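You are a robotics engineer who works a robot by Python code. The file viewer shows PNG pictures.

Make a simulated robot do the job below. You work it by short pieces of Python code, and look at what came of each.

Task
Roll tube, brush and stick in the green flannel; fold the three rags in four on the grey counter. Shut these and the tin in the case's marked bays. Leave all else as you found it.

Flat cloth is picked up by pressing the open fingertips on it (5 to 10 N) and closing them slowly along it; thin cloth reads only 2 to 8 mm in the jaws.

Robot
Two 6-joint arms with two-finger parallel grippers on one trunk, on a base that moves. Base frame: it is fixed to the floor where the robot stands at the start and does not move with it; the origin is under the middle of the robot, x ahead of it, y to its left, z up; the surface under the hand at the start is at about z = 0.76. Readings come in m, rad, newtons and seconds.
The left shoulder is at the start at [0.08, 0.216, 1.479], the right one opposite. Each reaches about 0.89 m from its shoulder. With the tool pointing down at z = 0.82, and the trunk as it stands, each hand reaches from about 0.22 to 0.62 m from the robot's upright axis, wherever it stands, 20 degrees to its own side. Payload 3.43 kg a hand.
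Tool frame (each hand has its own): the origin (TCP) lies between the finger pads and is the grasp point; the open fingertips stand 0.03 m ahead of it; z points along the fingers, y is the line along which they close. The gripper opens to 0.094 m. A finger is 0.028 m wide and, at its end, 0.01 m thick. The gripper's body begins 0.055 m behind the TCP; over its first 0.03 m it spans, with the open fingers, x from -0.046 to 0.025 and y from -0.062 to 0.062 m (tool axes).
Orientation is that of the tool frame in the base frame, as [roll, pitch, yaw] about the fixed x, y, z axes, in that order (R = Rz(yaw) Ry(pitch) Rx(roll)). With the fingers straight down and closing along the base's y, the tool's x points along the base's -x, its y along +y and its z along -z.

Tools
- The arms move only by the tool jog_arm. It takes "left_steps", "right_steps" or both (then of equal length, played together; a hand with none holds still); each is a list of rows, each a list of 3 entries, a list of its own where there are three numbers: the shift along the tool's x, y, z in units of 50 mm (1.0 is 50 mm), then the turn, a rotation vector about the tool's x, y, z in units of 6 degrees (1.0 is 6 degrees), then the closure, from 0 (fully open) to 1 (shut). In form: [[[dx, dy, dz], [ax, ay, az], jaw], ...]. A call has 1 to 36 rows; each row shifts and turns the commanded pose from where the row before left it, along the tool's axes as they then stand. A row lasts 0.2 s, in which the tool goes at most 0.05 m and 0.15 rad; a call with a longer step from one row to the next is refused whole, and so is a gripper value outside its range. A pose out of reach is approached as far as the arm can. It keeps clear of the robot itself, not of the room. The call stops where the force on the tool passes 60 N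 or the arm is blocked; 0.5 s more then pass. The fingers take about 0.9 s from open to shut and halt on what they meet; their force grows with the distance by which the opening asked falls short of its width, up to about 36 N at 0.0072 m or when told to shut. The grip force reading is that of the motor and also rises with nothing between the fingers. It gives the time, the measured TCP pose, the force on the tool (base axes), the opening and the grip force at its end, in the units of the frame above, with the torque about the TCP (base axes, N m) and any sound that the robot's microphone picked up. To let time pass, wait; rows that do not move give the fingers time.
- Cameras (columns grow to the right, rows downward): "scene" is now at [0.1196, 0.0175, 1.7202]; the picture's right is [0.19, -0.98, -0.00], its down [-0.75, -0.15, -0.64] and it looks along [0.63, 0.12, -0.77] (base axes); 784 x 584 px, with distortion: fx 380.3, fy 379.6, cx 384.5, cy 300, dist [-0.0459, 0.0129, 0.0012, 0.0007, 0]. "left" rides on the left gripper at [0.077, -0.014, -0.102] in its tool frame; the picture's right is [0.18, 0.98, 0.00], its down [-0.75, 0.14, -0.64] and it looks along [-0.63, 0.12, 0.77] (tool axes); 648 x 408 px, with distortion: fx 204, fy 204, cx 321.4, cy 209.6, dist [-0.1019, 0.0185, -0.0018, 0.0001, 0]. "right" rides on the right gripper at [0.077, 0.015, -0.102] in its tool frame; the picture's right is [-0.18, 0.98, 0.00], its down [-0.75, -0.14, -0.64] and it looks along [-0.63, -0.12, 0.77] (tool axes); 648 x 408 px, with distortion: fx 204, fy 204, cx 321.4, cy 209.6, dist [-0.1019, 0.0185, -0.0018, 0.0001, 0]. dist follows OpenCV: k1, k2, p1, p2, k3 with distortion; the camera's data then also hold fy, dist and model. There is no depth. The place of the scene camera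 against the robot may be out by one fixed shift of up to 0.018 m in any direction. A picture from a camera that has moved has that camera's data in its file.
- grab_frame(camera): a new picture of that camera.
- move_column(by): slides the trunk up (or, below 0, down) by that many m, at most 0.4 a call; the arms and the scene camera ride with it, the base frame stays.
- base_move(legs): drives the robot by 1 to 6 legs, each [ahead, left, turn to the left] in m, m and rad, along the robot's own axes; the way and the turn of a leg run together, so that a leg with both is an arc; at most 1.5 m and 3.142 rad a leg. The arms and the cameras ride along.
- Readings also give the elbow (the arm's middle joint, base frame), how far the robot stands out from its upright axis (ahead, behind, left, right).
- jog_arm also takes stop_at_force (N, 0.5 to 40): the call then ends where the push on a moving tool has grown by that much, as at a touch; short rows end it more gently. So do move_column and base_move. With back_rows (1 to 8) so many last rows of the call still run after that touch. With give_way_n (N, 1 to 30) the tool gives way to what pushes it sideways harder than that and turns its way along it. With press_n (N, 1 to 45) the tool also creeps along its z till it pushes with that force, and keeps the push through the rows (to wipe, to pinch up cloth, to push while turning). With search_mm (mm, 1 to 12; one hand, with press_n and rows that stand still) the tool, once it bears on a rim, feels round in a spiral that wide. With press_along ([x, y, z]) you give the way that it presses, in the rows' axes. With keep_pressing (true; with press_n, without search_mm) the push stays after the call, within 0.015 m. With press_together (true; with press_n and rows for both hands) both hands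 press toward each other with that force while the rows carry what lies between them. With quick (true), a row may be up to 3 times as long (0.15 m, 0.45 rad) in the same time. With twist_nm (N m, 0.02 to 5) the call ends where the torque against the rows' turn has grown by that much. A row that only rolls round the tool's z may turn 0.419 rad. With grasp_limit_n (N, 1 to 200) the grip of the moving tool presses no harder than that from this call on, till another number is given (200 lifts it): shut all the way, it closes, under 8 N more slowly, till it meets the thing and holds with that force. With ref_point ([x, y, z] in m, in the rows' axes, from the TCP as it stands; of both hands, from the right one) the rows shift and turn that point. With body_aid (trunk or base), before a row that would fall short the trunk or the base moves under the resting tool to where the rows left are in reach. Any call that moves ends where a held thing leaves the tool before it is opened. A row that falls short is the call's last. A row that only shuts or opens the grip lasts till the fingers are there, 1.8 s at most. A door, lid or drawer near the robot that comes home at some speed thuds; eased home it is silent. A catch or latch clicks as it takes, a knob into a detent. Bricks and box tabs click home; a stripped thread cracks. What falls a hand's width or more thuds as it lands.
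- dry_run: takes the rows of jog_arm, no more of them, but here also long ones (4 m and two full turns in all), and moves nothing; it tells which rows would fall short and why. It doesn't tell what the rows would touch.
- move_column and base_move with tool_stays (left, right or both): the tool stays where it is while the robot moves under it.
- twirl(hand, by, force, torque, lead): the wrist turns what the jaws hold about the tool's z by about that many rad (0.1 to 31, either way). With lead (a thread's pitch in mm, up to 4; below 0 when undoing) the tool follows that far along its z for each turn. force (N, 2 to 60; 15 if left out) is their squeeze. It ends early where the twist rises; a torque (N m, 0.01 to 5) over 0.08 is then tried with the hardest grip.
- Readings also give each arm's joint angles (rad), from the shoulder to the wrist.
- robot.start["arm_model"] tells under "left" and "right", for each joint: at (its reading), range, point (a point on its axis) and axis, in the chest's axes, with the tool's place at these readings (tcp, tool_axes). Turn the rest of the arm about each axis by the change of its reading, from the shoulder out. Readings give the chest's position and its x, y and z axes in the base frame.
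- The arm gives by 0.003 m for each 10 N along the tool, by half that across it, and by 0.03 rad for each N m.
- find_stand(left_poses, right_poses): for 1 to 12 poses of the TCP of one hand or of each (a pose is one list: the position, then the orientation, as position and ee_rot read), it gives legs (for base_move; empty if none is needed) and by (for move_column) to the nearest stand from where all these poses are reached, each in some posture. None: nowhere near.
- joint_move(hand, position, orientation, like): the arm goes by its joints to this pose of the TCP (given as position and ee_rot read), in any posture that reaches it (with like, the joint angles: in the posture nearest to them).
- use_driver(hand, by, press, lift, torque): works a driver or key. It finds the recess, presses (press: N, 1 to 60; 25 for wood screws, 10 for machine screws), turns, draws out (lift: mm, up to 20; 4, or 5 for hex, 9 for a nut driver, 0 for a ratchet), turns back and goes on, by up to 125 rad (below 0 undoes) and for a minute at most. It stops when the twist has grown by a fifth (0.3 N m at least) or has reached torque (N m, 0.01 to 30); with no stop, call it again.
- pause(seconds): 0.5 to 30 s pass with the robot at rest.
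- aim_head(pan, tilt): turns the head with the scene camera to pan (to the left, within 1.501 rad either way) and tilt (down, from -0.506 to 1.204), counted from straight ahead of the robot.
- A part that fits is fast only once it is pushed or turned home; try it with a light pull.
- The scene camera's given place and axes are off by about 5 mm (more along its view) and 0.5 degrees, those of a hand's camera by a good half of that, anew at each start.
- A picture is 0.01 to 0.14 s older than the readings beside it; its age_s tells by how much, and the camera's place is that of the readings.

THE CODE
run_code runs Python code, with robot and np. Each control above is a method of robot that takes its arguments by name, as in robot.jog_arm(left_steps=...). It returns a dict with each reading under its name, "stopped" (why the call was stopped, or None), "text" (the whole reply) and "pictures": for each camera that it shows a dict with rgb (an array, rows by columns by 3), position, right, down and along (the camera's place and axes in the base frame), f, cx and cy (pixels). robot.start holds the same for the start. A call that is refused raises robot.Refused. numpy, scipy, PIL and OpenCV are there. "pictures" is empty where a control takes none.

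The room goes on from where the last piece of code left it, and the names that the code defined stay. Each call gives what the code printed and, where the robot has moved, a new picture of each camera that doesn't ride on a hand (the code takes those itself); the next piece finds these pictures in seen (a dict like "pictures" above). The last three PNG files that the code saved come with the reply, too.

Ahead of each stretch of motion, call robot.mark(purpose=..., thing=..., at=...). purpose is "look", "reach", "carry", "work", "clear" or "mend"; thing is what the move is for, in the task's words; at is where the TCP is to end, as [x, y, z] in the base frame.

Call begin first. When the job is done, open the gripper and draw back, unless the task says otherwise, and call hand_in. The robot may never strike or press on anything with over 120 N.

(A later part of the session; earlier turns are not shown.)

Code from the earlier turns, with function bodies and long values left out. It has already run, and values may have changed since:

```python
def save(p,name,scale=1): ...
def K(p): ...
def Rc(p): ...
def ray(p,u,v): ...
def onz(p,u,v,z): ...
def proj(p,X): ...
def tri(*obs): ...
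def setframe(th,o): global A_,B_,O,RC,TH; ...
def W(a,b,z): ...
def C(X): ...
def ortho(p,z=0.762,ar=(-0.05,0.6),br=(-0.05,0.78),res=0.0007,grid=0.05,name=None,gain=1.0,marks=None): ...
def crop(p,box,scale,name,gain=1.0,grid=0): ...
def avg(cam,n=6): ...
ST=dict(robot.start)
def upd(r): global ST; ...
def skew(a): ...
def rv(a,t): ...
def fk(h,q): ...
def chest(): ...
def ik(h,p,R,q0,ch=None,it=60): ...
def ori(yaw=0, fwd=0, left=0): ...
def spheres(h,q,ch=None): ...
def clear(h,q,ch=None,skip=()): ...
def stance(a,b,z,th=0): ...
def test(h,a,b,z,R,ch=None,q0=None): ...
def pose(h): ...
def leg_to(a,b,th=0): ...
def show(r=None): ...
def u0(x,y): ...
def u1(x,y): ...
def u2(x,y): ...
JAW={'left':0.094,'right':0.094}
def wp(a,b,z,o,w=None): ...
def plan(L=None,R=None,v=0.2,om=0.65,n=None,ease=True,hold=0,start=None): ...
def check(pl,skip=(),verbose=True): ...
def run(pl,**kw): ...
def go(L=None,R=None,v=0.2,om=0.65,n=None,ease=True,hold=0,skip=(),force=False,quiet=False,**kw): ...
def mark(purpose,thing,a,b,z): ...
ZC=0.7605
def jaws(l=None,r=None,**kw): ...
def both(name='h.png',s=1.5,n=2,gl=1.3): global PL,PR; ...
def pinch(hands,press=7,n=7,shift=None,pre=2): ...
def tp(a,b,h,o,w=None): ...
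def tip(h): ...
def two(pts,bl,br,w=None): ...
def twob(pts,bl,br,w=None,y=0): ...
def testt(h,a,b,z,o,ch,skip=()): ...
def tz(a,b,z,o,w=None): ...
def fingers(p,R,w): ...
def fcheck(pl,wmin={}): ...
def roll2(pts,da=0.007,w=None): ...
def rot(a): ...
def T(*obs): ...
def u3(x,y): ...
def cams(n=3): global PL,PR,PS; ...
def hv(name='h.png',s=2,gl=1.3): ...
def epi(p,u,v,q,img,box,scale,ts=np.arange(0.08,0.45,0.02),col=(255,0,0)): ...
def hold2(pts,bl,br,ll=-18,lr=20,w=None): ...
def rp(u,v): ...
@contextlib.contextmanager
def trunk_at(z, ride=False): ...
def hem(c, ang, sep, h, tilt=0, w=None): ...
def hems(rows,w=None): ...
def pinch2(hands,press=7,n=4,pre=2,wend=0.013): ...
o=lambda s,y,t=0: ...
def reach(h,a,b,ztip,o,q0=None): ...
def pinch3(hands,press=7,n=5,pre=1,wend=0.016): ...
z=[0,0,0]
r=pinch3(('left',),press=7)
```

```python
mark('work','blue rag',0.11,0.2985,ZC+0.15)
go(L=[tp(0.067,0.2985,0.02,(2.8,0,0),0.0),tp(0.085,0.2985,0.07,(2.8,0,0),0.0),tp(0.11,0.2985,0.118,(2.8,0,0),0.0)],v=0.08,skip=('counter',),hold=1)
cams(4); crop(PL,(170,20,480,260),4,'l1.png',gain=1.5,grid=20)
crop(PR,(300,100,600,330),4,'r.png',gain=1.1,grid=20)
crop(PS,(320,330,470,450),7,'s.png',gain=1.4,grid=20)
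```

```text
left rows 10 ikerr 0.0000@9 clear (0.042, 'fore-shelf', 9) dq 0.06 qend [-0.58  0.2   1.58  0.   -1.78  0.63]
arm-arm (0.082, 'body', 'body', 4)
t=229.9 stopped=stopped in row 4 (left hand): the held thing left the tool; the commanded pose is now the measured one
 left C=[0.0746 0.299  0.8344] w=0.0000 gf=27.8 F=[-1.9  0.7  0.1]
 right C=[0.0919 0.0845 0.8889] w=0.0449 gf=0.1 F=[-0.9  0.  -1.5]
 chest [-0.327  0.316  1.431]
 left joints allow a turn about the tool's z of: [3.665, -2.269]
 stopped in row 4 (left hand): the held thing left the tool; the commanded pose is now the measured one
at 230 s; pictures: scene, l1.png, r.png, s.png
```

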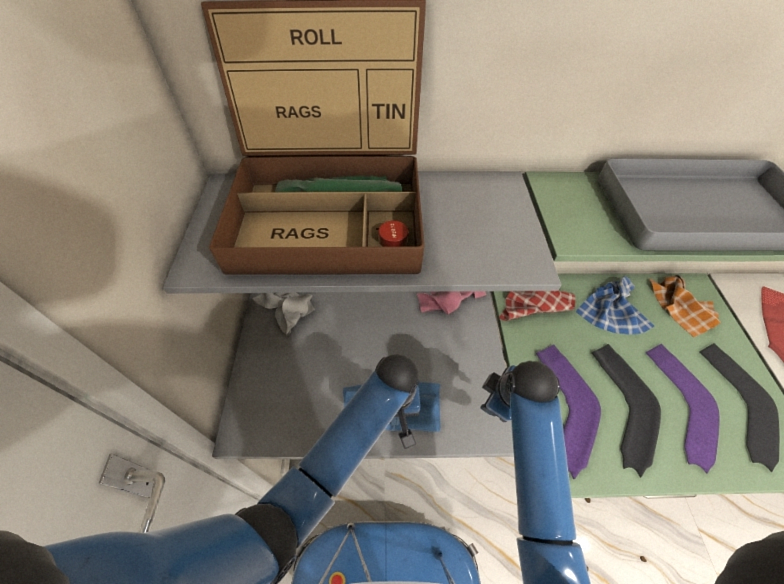

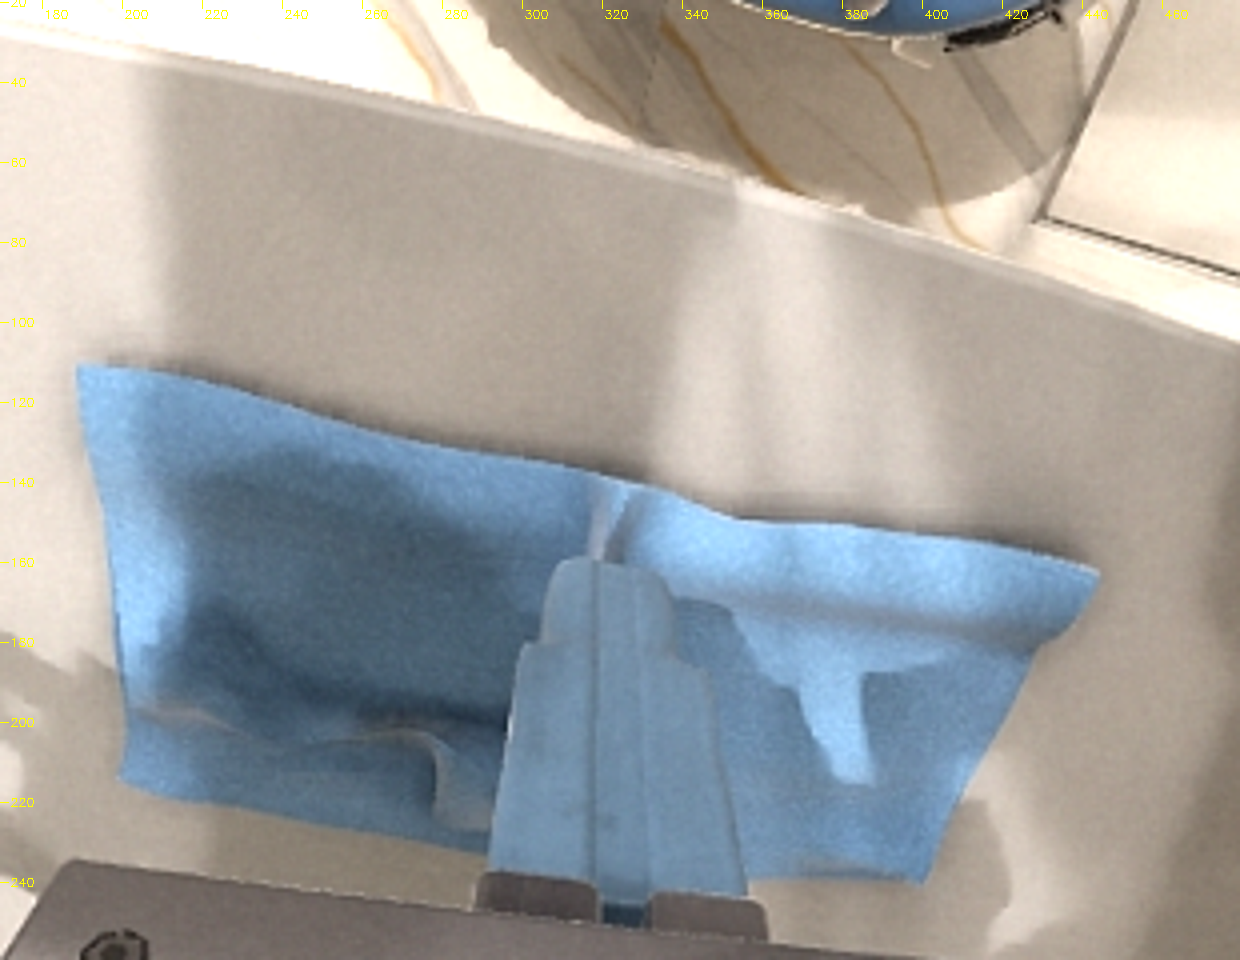

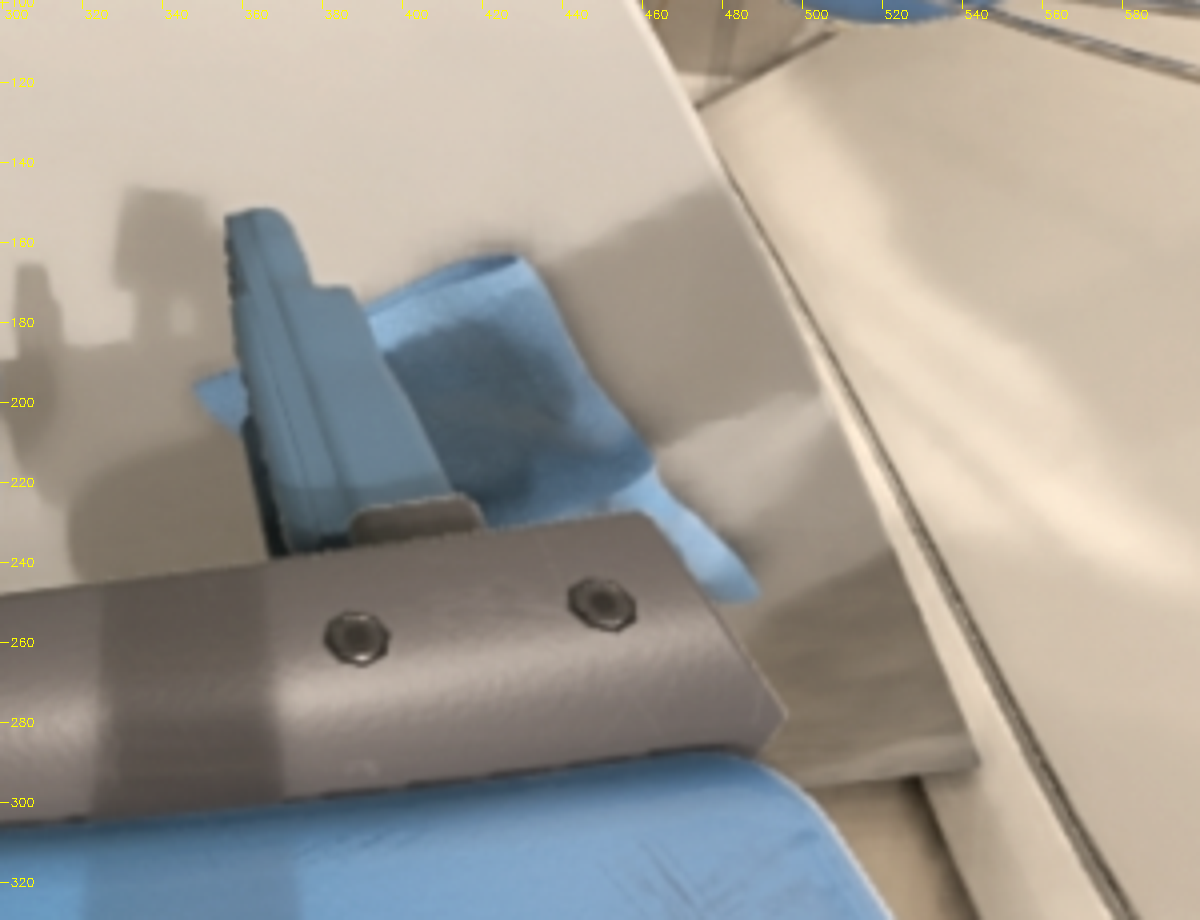

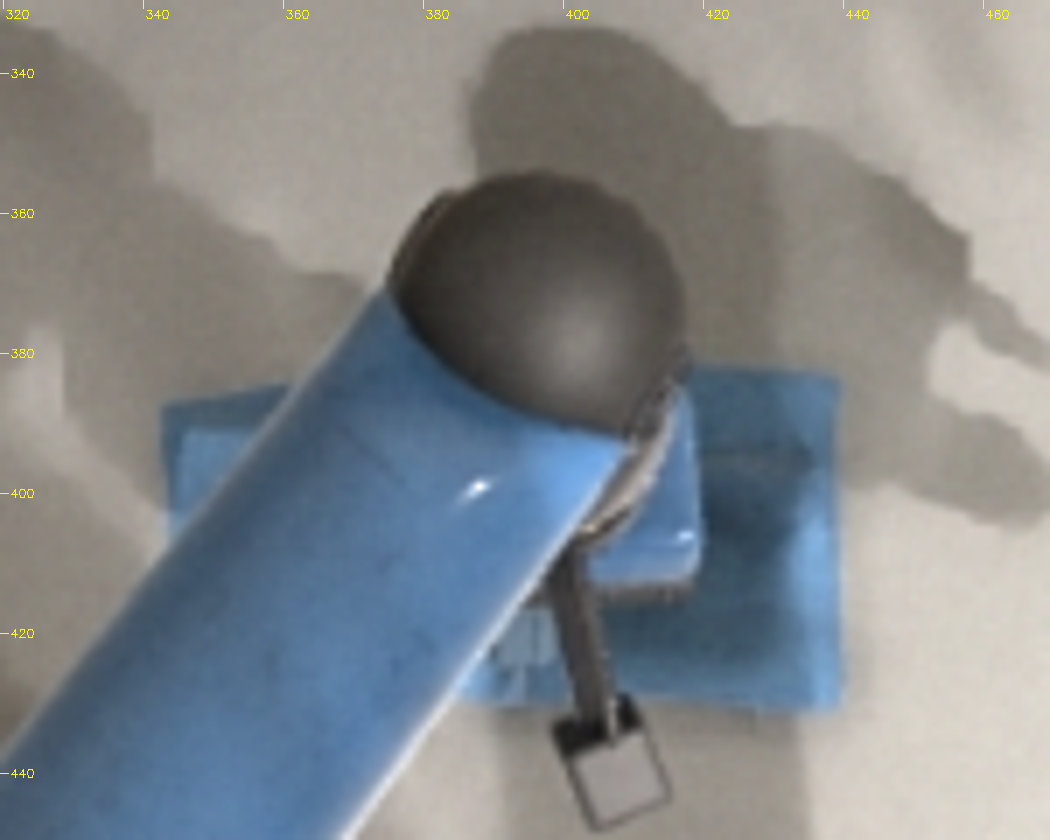

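```python
for uv,h in [((444,162),0.012),((428,182),0.004),((416,205),0.003),((400,240),0.002),((189,111),0.008),((199,214),0.002)]:
    print(uv,C(onz(PL,uv[0],uv[1],ZC+h)).round(4))
def pinch4(h,press=7,n=6,pre=1,wend=0.016,dy=0.0):
    # dy: share of the closing by which the tool shifts along its y (+-0.5 keeps one finger still)
    w0=ST[h+'_gripper_width']; z=[0,0,0]
    ws=[w0]*pre+[w0+(wend-w0)*(i+1)/n for i in range(n)]
    rows=[];wp_=w0
    for w in ws:
        rows.append([[0,dy*(wp_-w)/0.05,0],z,1-w/0.094]); wp_=w
    rows+=[[[0,dy*(wp_-0.004)/0.05,0],z,1.0],[z,z,1.0]]
    r=robot.jog_arm(press_n=press,**{h+'_steps':rows}); upd(r); show(r); return r
mark('mend','blue rag',0.115,0.40,ZC+0.045)
go(L=[tp(0.095,0.35,0.046,(1,0,-1),0.05),tp(0.114,0.397,0.035,(0,0,-2),0.054),tp(0.116,0.401,0.018,(0,0,-2),0.054)],v=0.12,skip=('counter',),quiet=True)
cams(4); crop(PL,(130,60,520,260),3,'l1.png',gain=1.6,grid=20)
ortho(PL,z=0.763,ar=(0.02,0.22),br=(0.26,0.48),res=0.00025,name='o_l.png',gain=1.6,grid=0.02)
print(tip('left'))
```

```text
(444, 162) [0.0513 0.408  0.7725]
(428, 182) [0.0779 0.4109 0.7645]
(416, 205) [0.1085 0.4148 0.7635]
(400, 240) [0.1664 0.4254 0.7625]
(189, 111) [0.0592 0.1863 0.7685]
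(199, 214) [0.1793 0.1759 0.7625]
[0.116  0.4007 0.018 ]
at 232 s; pictures: scene, l1.png, o_l.png
```

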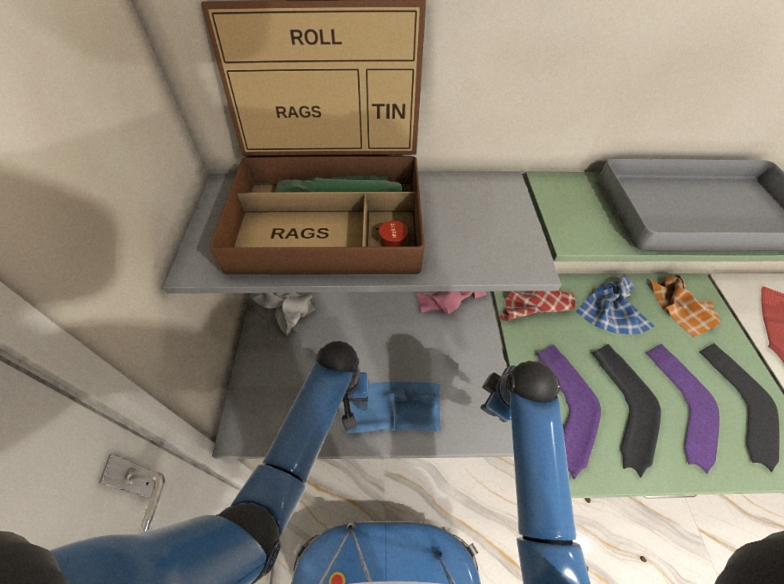

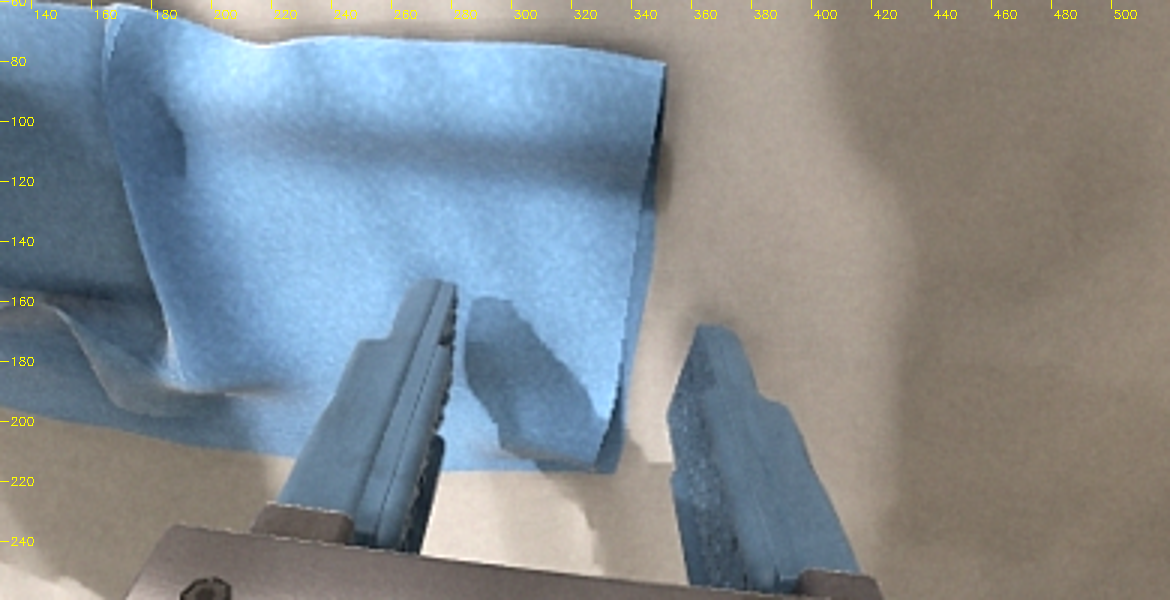

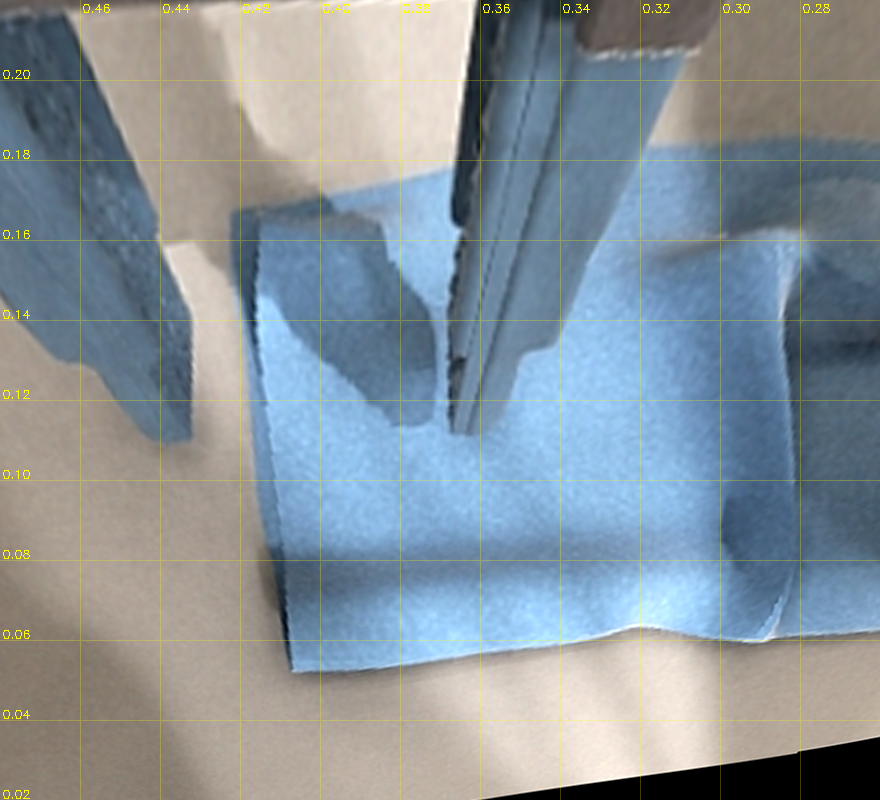

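```python
mark('reach','blue rag',0.113,0.378,ZC+0.031)
go(L=[tp(0.114,0.398,0.010,(6,0,-2),0.047),tp(0.113,0.3975,0.0025,(7,0,-2),0.047)],n=4,skip=('counter',),quiet=True)
cams(2); crop(PL,(170,60,470,260),4,'l0.png',gain=1.6,grid=20)
r=pinch4('left',press=7,n=5,wend=0.016,dy=-0.5)
print(tip('left'))
cams(3); crop(PL,(170,60,470,260),4,'l1.png',gain=1.6,grid=20)
```

```text
t=235.3 stopped=None
 left C=[0.1159 0.3776 0.7916] w=0.0039 gf=35.8 F=[0.1 4.5 4.6]
 right C=[0.0916 0.0847 0.889 ] w=0.0449 gf=0.0 F=[-0.9  0.1 -1.5]
 chest [-0.328  0.317  1.431]
 left joints allow a turn about the tool's z of: [3.491, -2.443]
[0.116  0.3765 0.0011]
at 235 s; pictures: scene, l0.png, l1.png
```

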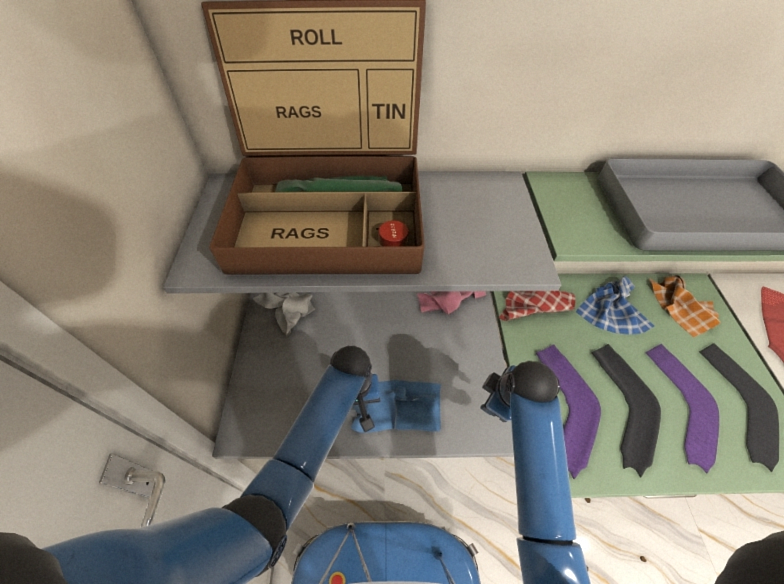

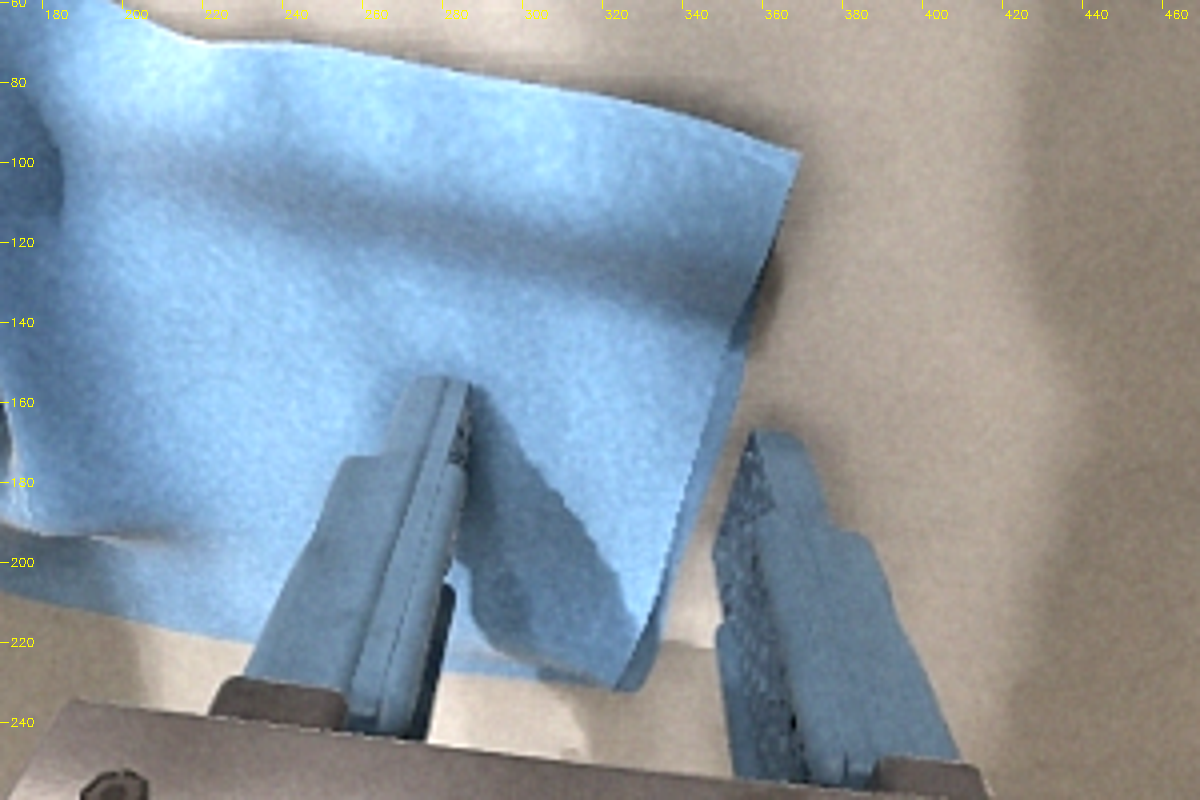

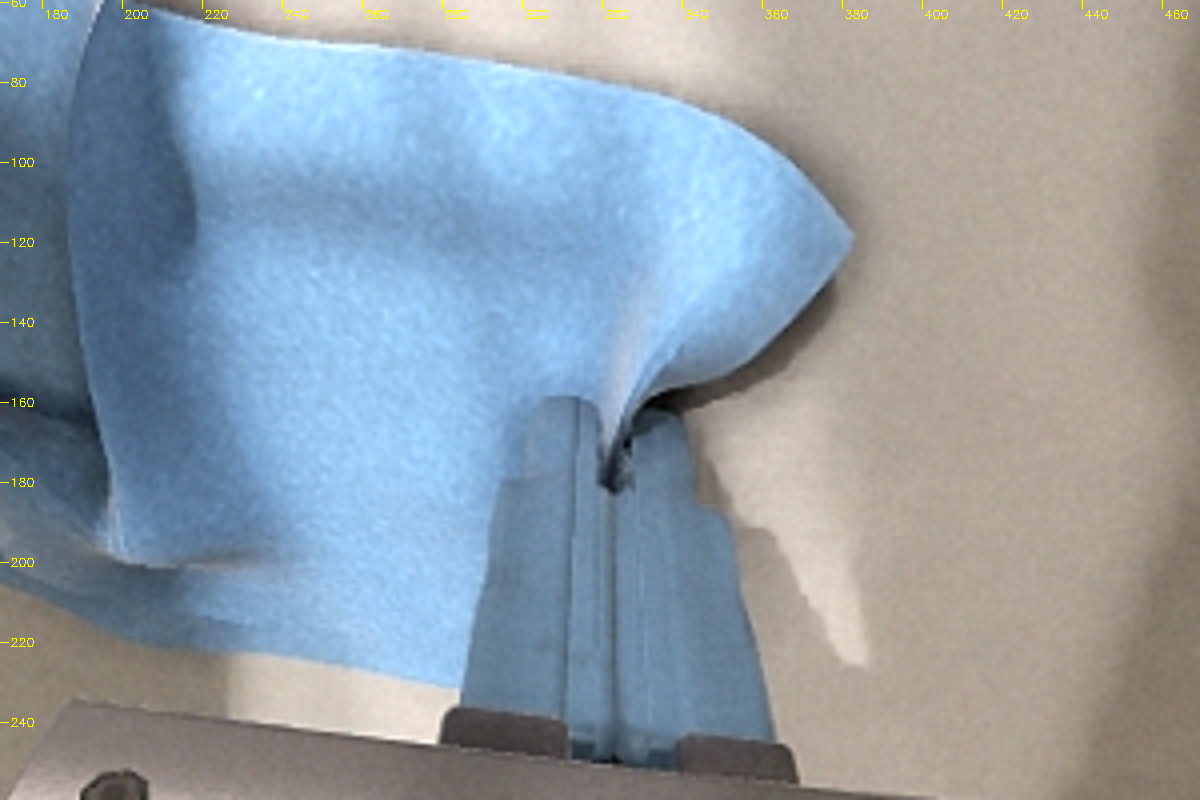

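```python
mark('work','blue rag',0.034,0.505,ZC+0.248)
r=robot.move_column(by=1.503-ST['chest position'][2]); upd(r); show(r)
if ST['left_gripper_width']>0.002 and not r['stopped']:
    go(L=[tp(0.085,0.425,0.145,(4,0,0),0.0),tp(0.05,0.475,0.202,(1,0,0),0.0),tp(0.034,0.505,0.218,(0,0,0),0.0)],v=0.14,skip=('counter',),hold=2)
print(tip('left'))
cams(4); crop(PL,(170,0,470,260),3,'l1.png',gain=1.6,grid=20)
crop(PR,(300,100,640,400),3,'r.png',gain=1.1,grid=20)
```

```text
t=236.8 stopped=None
 left C=[0.1156 0.377  0.8611] w=0.0038 gf=36.2 F=[1.  1.2 1.3]
 right C=[0.0917 0.0844 0.9611] w=0.0449 gf=0.0 F=[ 0.3 -0.4 -2.7]
 chest [-0.328  0.316  1.503]
left rows 11 ikerr 0.0000@2 clear (0.045, 'fore-shelf', 1) dq 0.13 qend [-0.1  -0.18  2.1  -0.   -1.92  0.1 ]
arm-arm (0.181, 'body', 'body', 0)
t=239.1 stopped=None
 left C=[0.0338 0.5053 1.0097] w=0.0000 gf=28.0 F=[ 0.7 -0.   0.5]
 right C=[0.0918 0.0845 0.9614] w=0.0449 gf=0.0 F=[ 0.3 -0.5 -2.8]
 chest [-0.327  0.316  1.503]
 left joints allow a turn about the tool's z of: [2.967, -2.793]
[0.0337 0.5053 0.2192]
at 239 s; pictures: scene, l1.png, r.png
```

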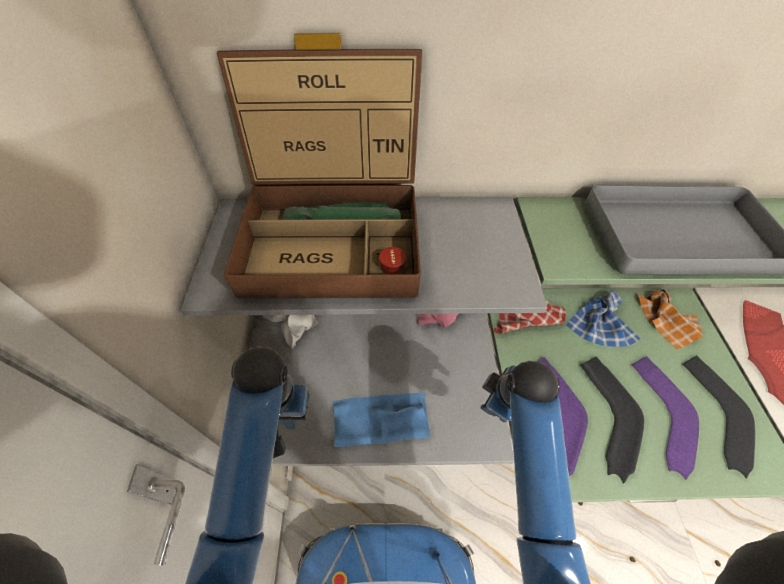

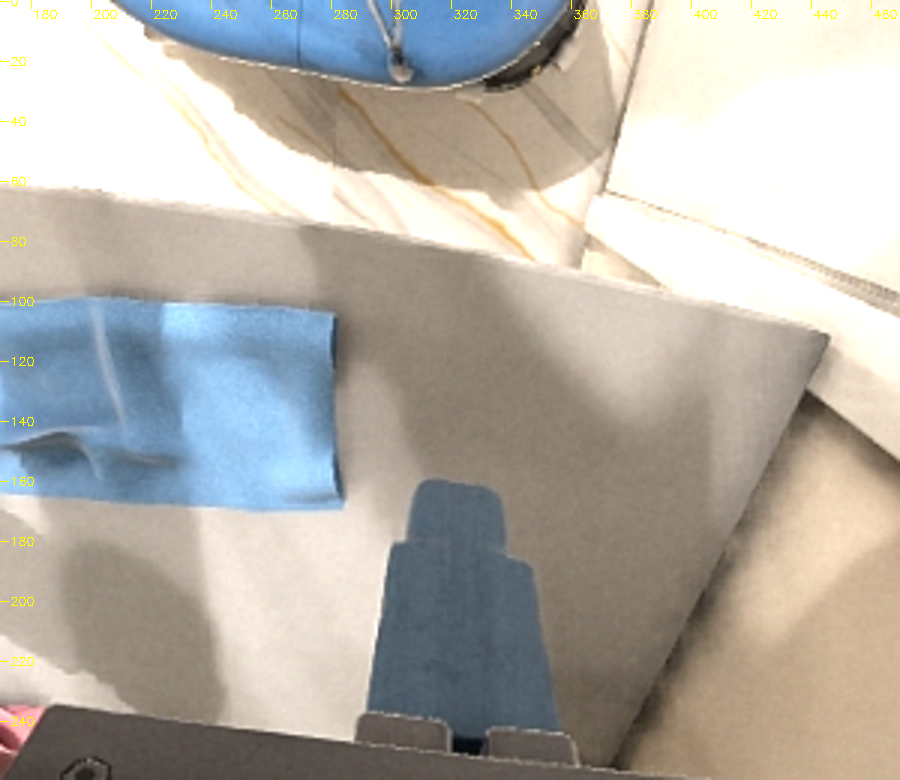

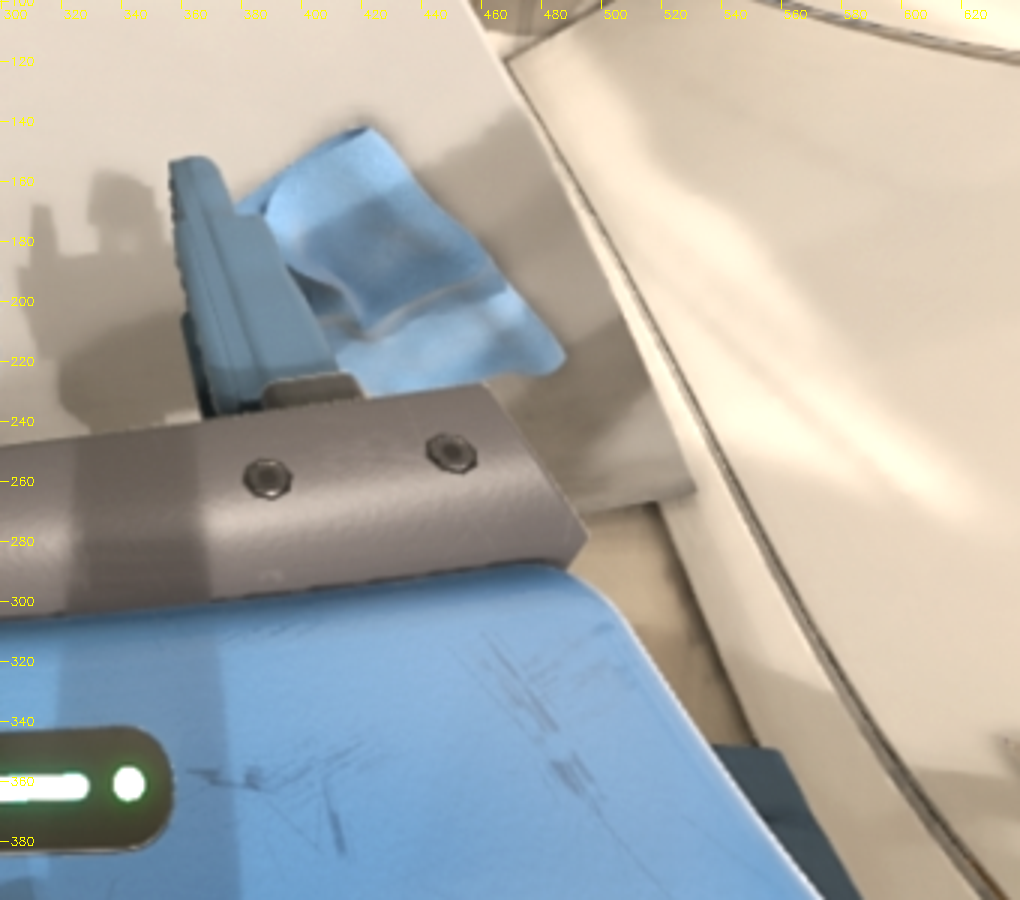

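```python
with trunk_at(1.503):
    ST['left_gripper_width']=0.0038
    for w in (0.0,None):
        pl=plan(L=[tp(0.085,0.425,0.145,(4,0,0),w),tp(0.05,0.475,0.202,(1,0,0),w)],v=0.14)
        print(type(pl),pl.keys()); x=pl['left']; print(type(x), len(x))
        try: print([round(r[2],4) for r in x['rows']])
        except Exception as e:
            print(e); print(x if not isinstance(x,dict) else {k:type(v) for k,v in x.items()})
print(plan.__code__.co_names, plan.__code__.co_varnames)
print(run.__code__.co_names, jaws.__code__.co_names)
```

```text
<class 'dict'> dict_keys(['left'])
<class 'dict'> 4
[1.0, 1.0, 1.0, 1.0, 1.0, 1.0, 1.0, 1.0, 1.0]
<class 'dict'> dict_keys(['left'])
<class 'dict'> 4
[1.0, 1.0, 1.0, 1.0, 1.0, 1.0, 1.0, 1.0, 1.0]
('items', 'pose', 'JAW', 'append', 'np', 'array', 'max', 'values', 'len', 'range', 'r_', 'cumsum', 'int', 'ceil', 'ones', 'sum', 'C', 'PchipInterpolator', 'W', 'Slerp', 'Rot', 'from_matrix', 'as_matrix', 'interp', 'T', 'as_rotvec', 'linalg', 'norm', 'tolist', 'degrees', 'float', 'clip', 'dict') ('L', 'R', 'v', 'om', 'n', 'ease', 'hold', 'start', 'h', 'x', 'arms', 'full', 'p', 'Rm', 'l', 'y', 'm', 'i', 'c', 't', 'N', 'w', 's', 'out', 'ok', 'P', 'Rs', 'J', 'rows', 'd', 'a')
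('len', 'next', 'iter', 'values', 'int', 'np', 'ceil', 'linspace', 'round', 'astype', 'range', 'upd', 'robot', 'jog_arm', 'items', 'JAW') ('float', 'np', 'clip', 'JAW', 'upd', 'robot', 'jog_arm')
at 239 s; pictures: none, as the robot has not moved
```

```python
_p4=pinch4
def pinch4(h,**kw):
    r=_p4(h,**kw); JAW[h]=1.0; return r
_p3=pinch3
def pinch3(hands,**kw):
    r=_p3(hands,**kw)
    for h in hands: JAW[h]=1.0
    return r
del pinch2
print(JAW)
cams(6)
ortho(PS,z=0.764,ar=(-0.02,0.24),br=(0.15,0.50),res=0.00033,name='o_s.png',gain=1.5,grid=0.02)
ortho(PL,z=0.764,ar=(-0.02,0.24),br=(0.15,0.50),res=0.00033,name='o_l.png',gain=1.5,grid=0.02)
```

```text
{'left': 0.0, 'right': 0.045}
at 239 s; pictures: o_s.png, o_l.png
```

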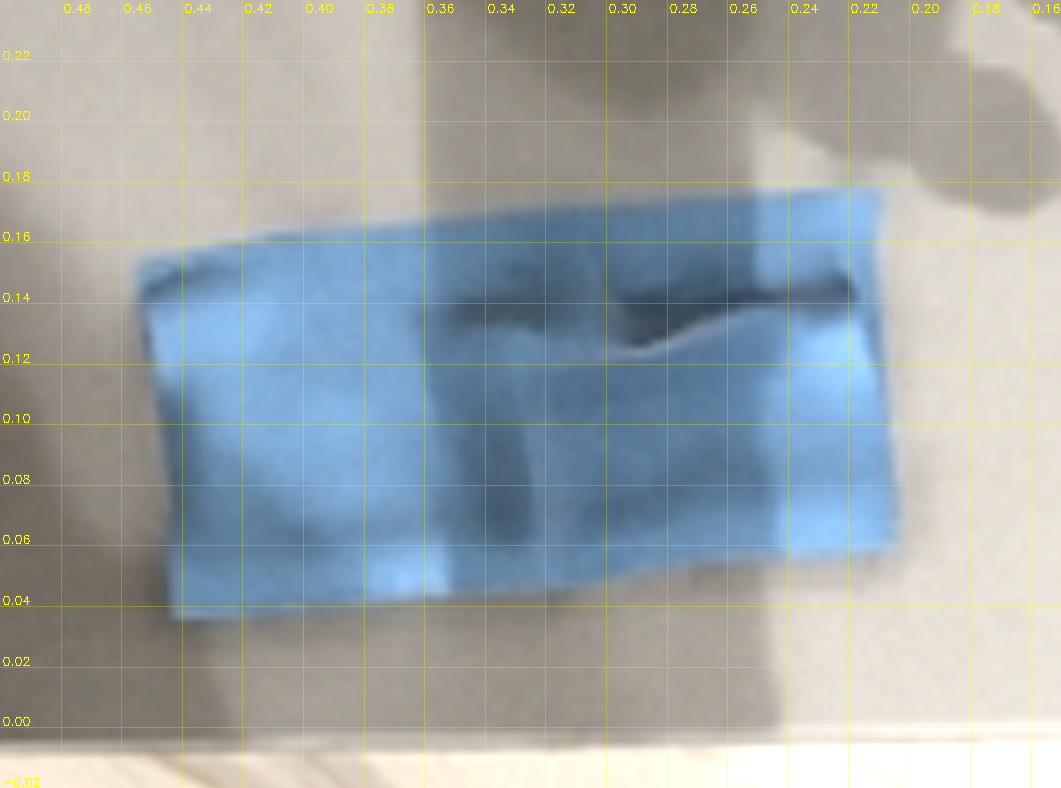

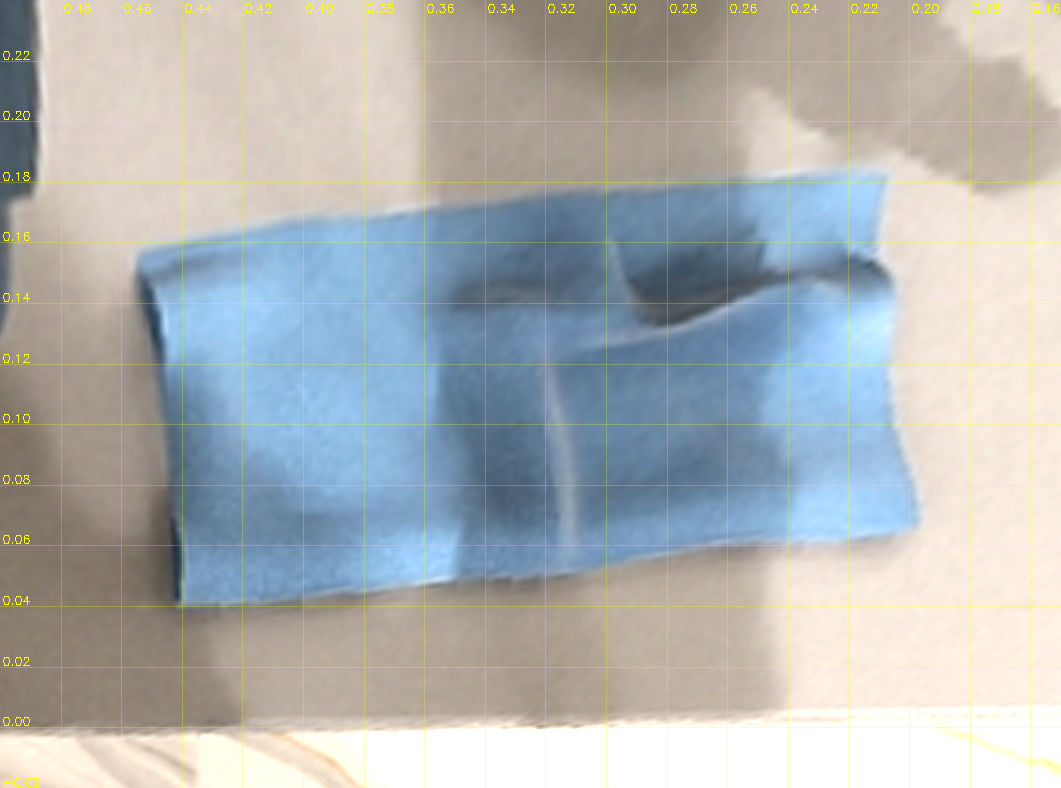

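```python
def pinch4(h,**kw):
    r=_p4(h,**kw); JAW[h]=0.0; return r
def pinch3(hands,**kw):
    r=_p3(hands,**kw)
    for h in hands: JAW[h]=0.0
    return r
cams(10)
crop(PL,(130,90,240,180),10,'l.png',gain=1.6,grid=20)
crop(PR,(355,135,465,245),9,'r.png',gain=1.1,grid=20)
crop(PS,(370,385,440,450),14,'s.png',gain=1.5,grid=10)
```

```text
at 239 s; pictures: l.png, r.png, s.png
```

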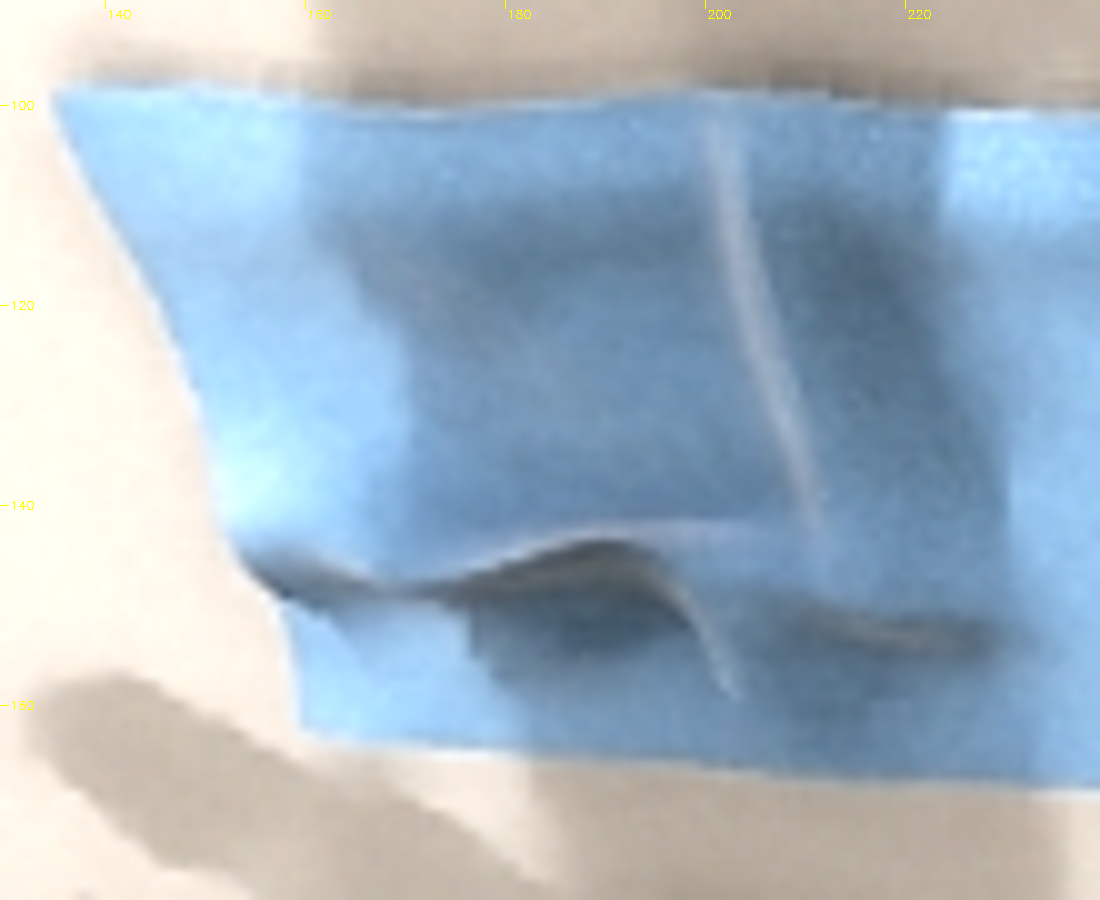

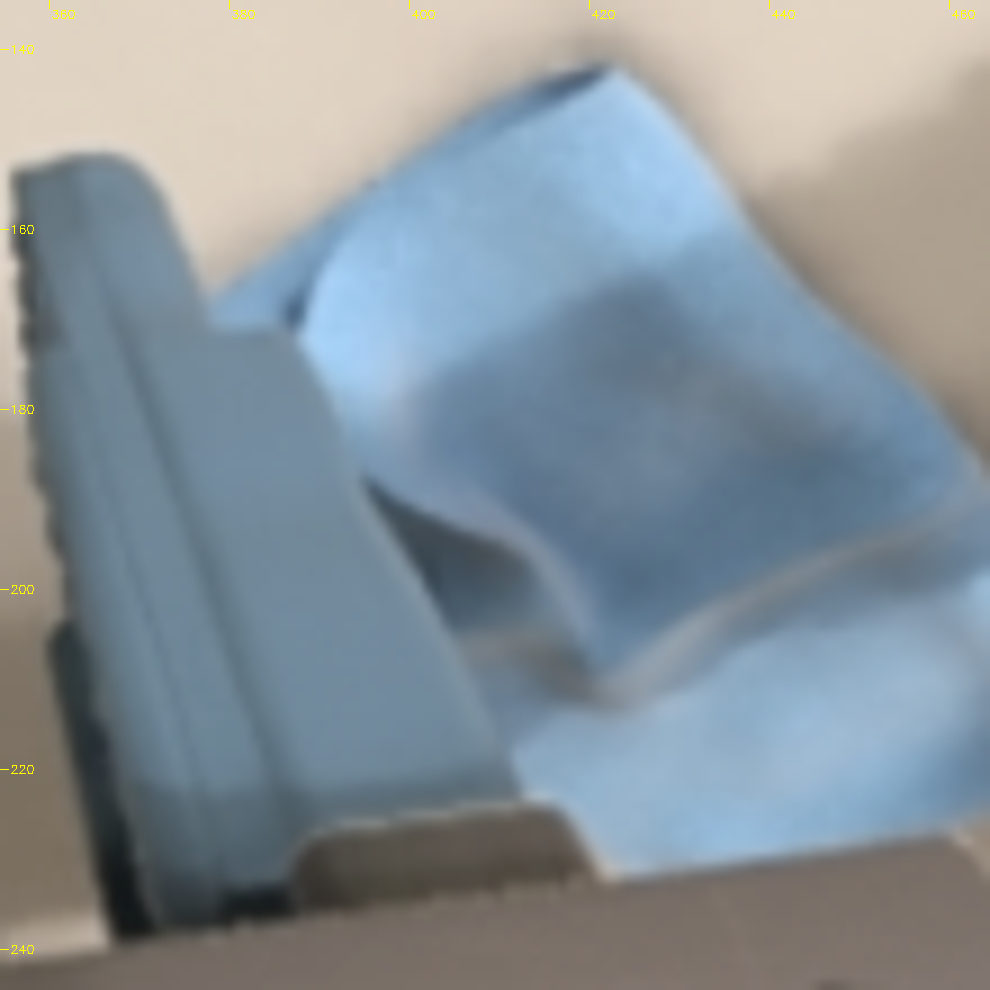

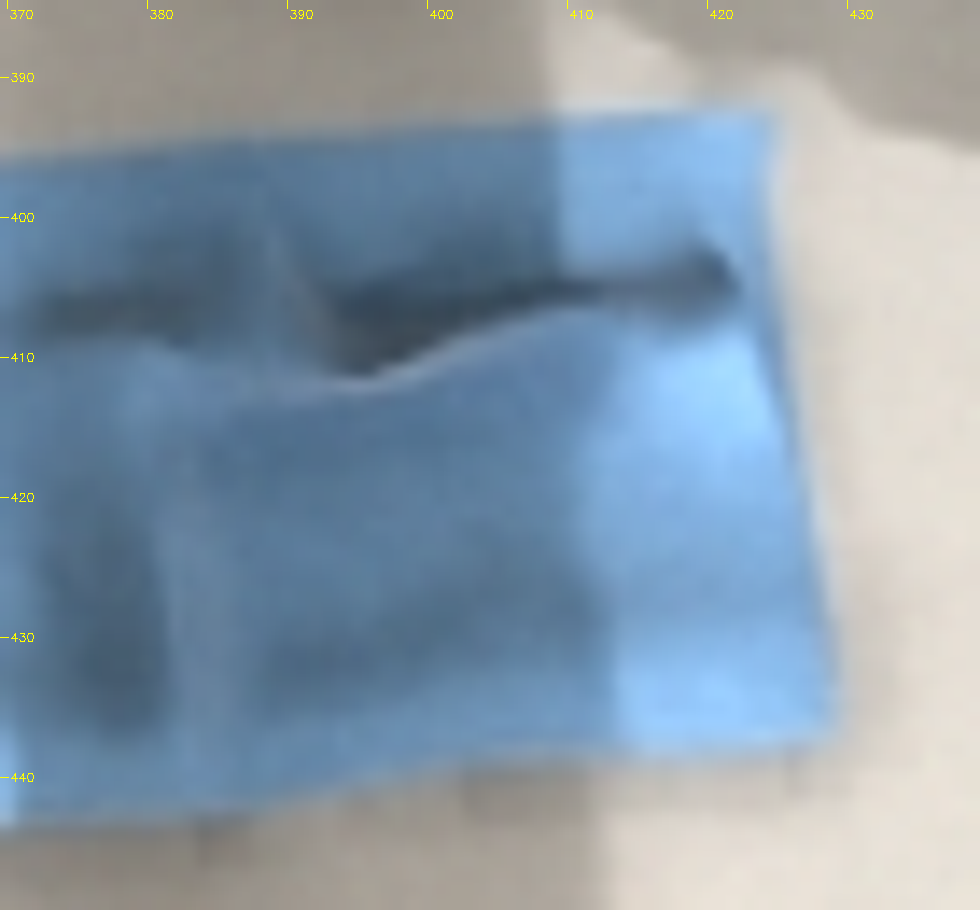

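```python
mark('mend','blue rag',0.10,0.428,ZC+0.045)
go(L=[tp(0.06,0.475,0.13,(3,0,-1),0.04),tp(0.095,0.433,0.045,(7,0,-2),0.047),tp(0.100,0.4285,0.016,(7,0,-2),0.047)],v=0.2,skip=('counter',))
cams(3)
ortho(PL,z=0.763,ar=(0.01,0.20),br=(0.33,0.52),res=0.00022,name='o_l.png',gain=1.6,grid=0.02)
print(tip('left'))
```

```text
left rows 7 ikerr 0.0000@5 clear (0.073, 'fore-shelf', 5) dq 0.19 qend [-0.27  0.09  1.16  0.04 -1.24  0.38]
arm-arm (0.236, 'body', 'body', 5)
t=240.8 stopped=None
 left C=[0.1009 0.4297 0.8061] w=0.0457 gf=0.0 F=[-1.   1.   1.2]
 right C=[0.0918 0.0845 0.9614] w=0.0449 gf=0.1 F=[-0.3  1.1 -1.9]
 chest [-0.327  0.317  1.503]
 left joints allow a turn about the tool's z of: [3.316, -2.618]
[0.1009 0.4288 0.0156]
at 241 s; pictures: scene, o_l.png
```

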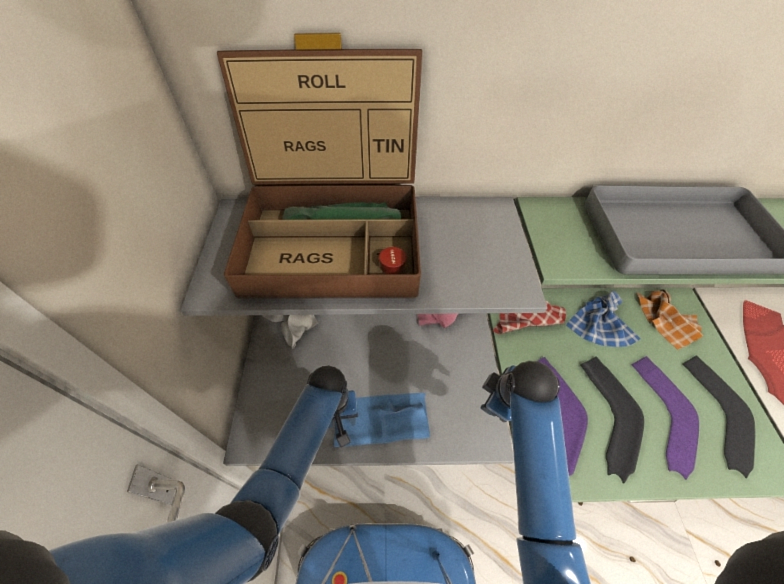

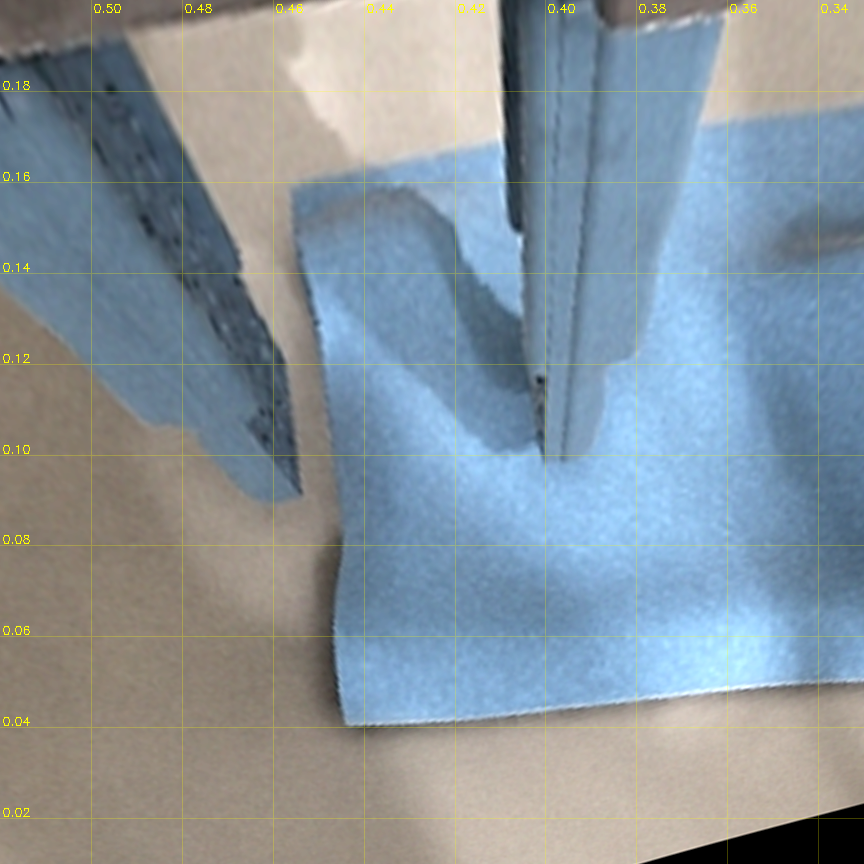

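```python
mark('reach','blue rag',0.103,0.407,ZC+0.031)
go(L=[tp(0.100,0.427,0.0025,(7,0,-2),0.047)],n=3,skip=('counter',),quiet=True)
r=pinch4('left',press=7,n=5,wend=0.016,dy=-0.5)
assert JAW['left']==0.0
if 0.003<ST['left_gripper_width']<0.006:
    mark('work','blue rag',0.034,0.505,ZC+0.248)
    go(L=[tp(0.098,0.408,0.04,(6,0,-1)),tp(0.08,0.435,0.135,(4,0,0)),tp(0.05,0.478,0.202,(1,0,0)),tp(0.034,0.505,0.218,(0,0,0))],v=0.14,skip=('counter',),hold=2)
print(tip('left'))
cams(4); crop(PL,(170,0,470,260),3,'l1.png',gain=1.6,grid=20)
crop(PR,(300,100,640,400),3,'r.png',gain=1.1,grid=20)
```

```text
t=243.9 stopped=None
 left C=[0.1026 0.407  0.7916] w=0.0071 gf=4.3 F=[-0.1  4.9  7.7]
 right C=[0.0912 0.0845 0.9616] w=0.0449 gf=0.1 F=[-0.2 -0.2 -2.4]
 chest [-0.328  0.316  1.503]
 left joints allow a turn about the tool's z of: [3.316, -2.443]
[0.1028 0.4059 0.0011]
at 244 s; pictures: scene, l1.png, r.png
```

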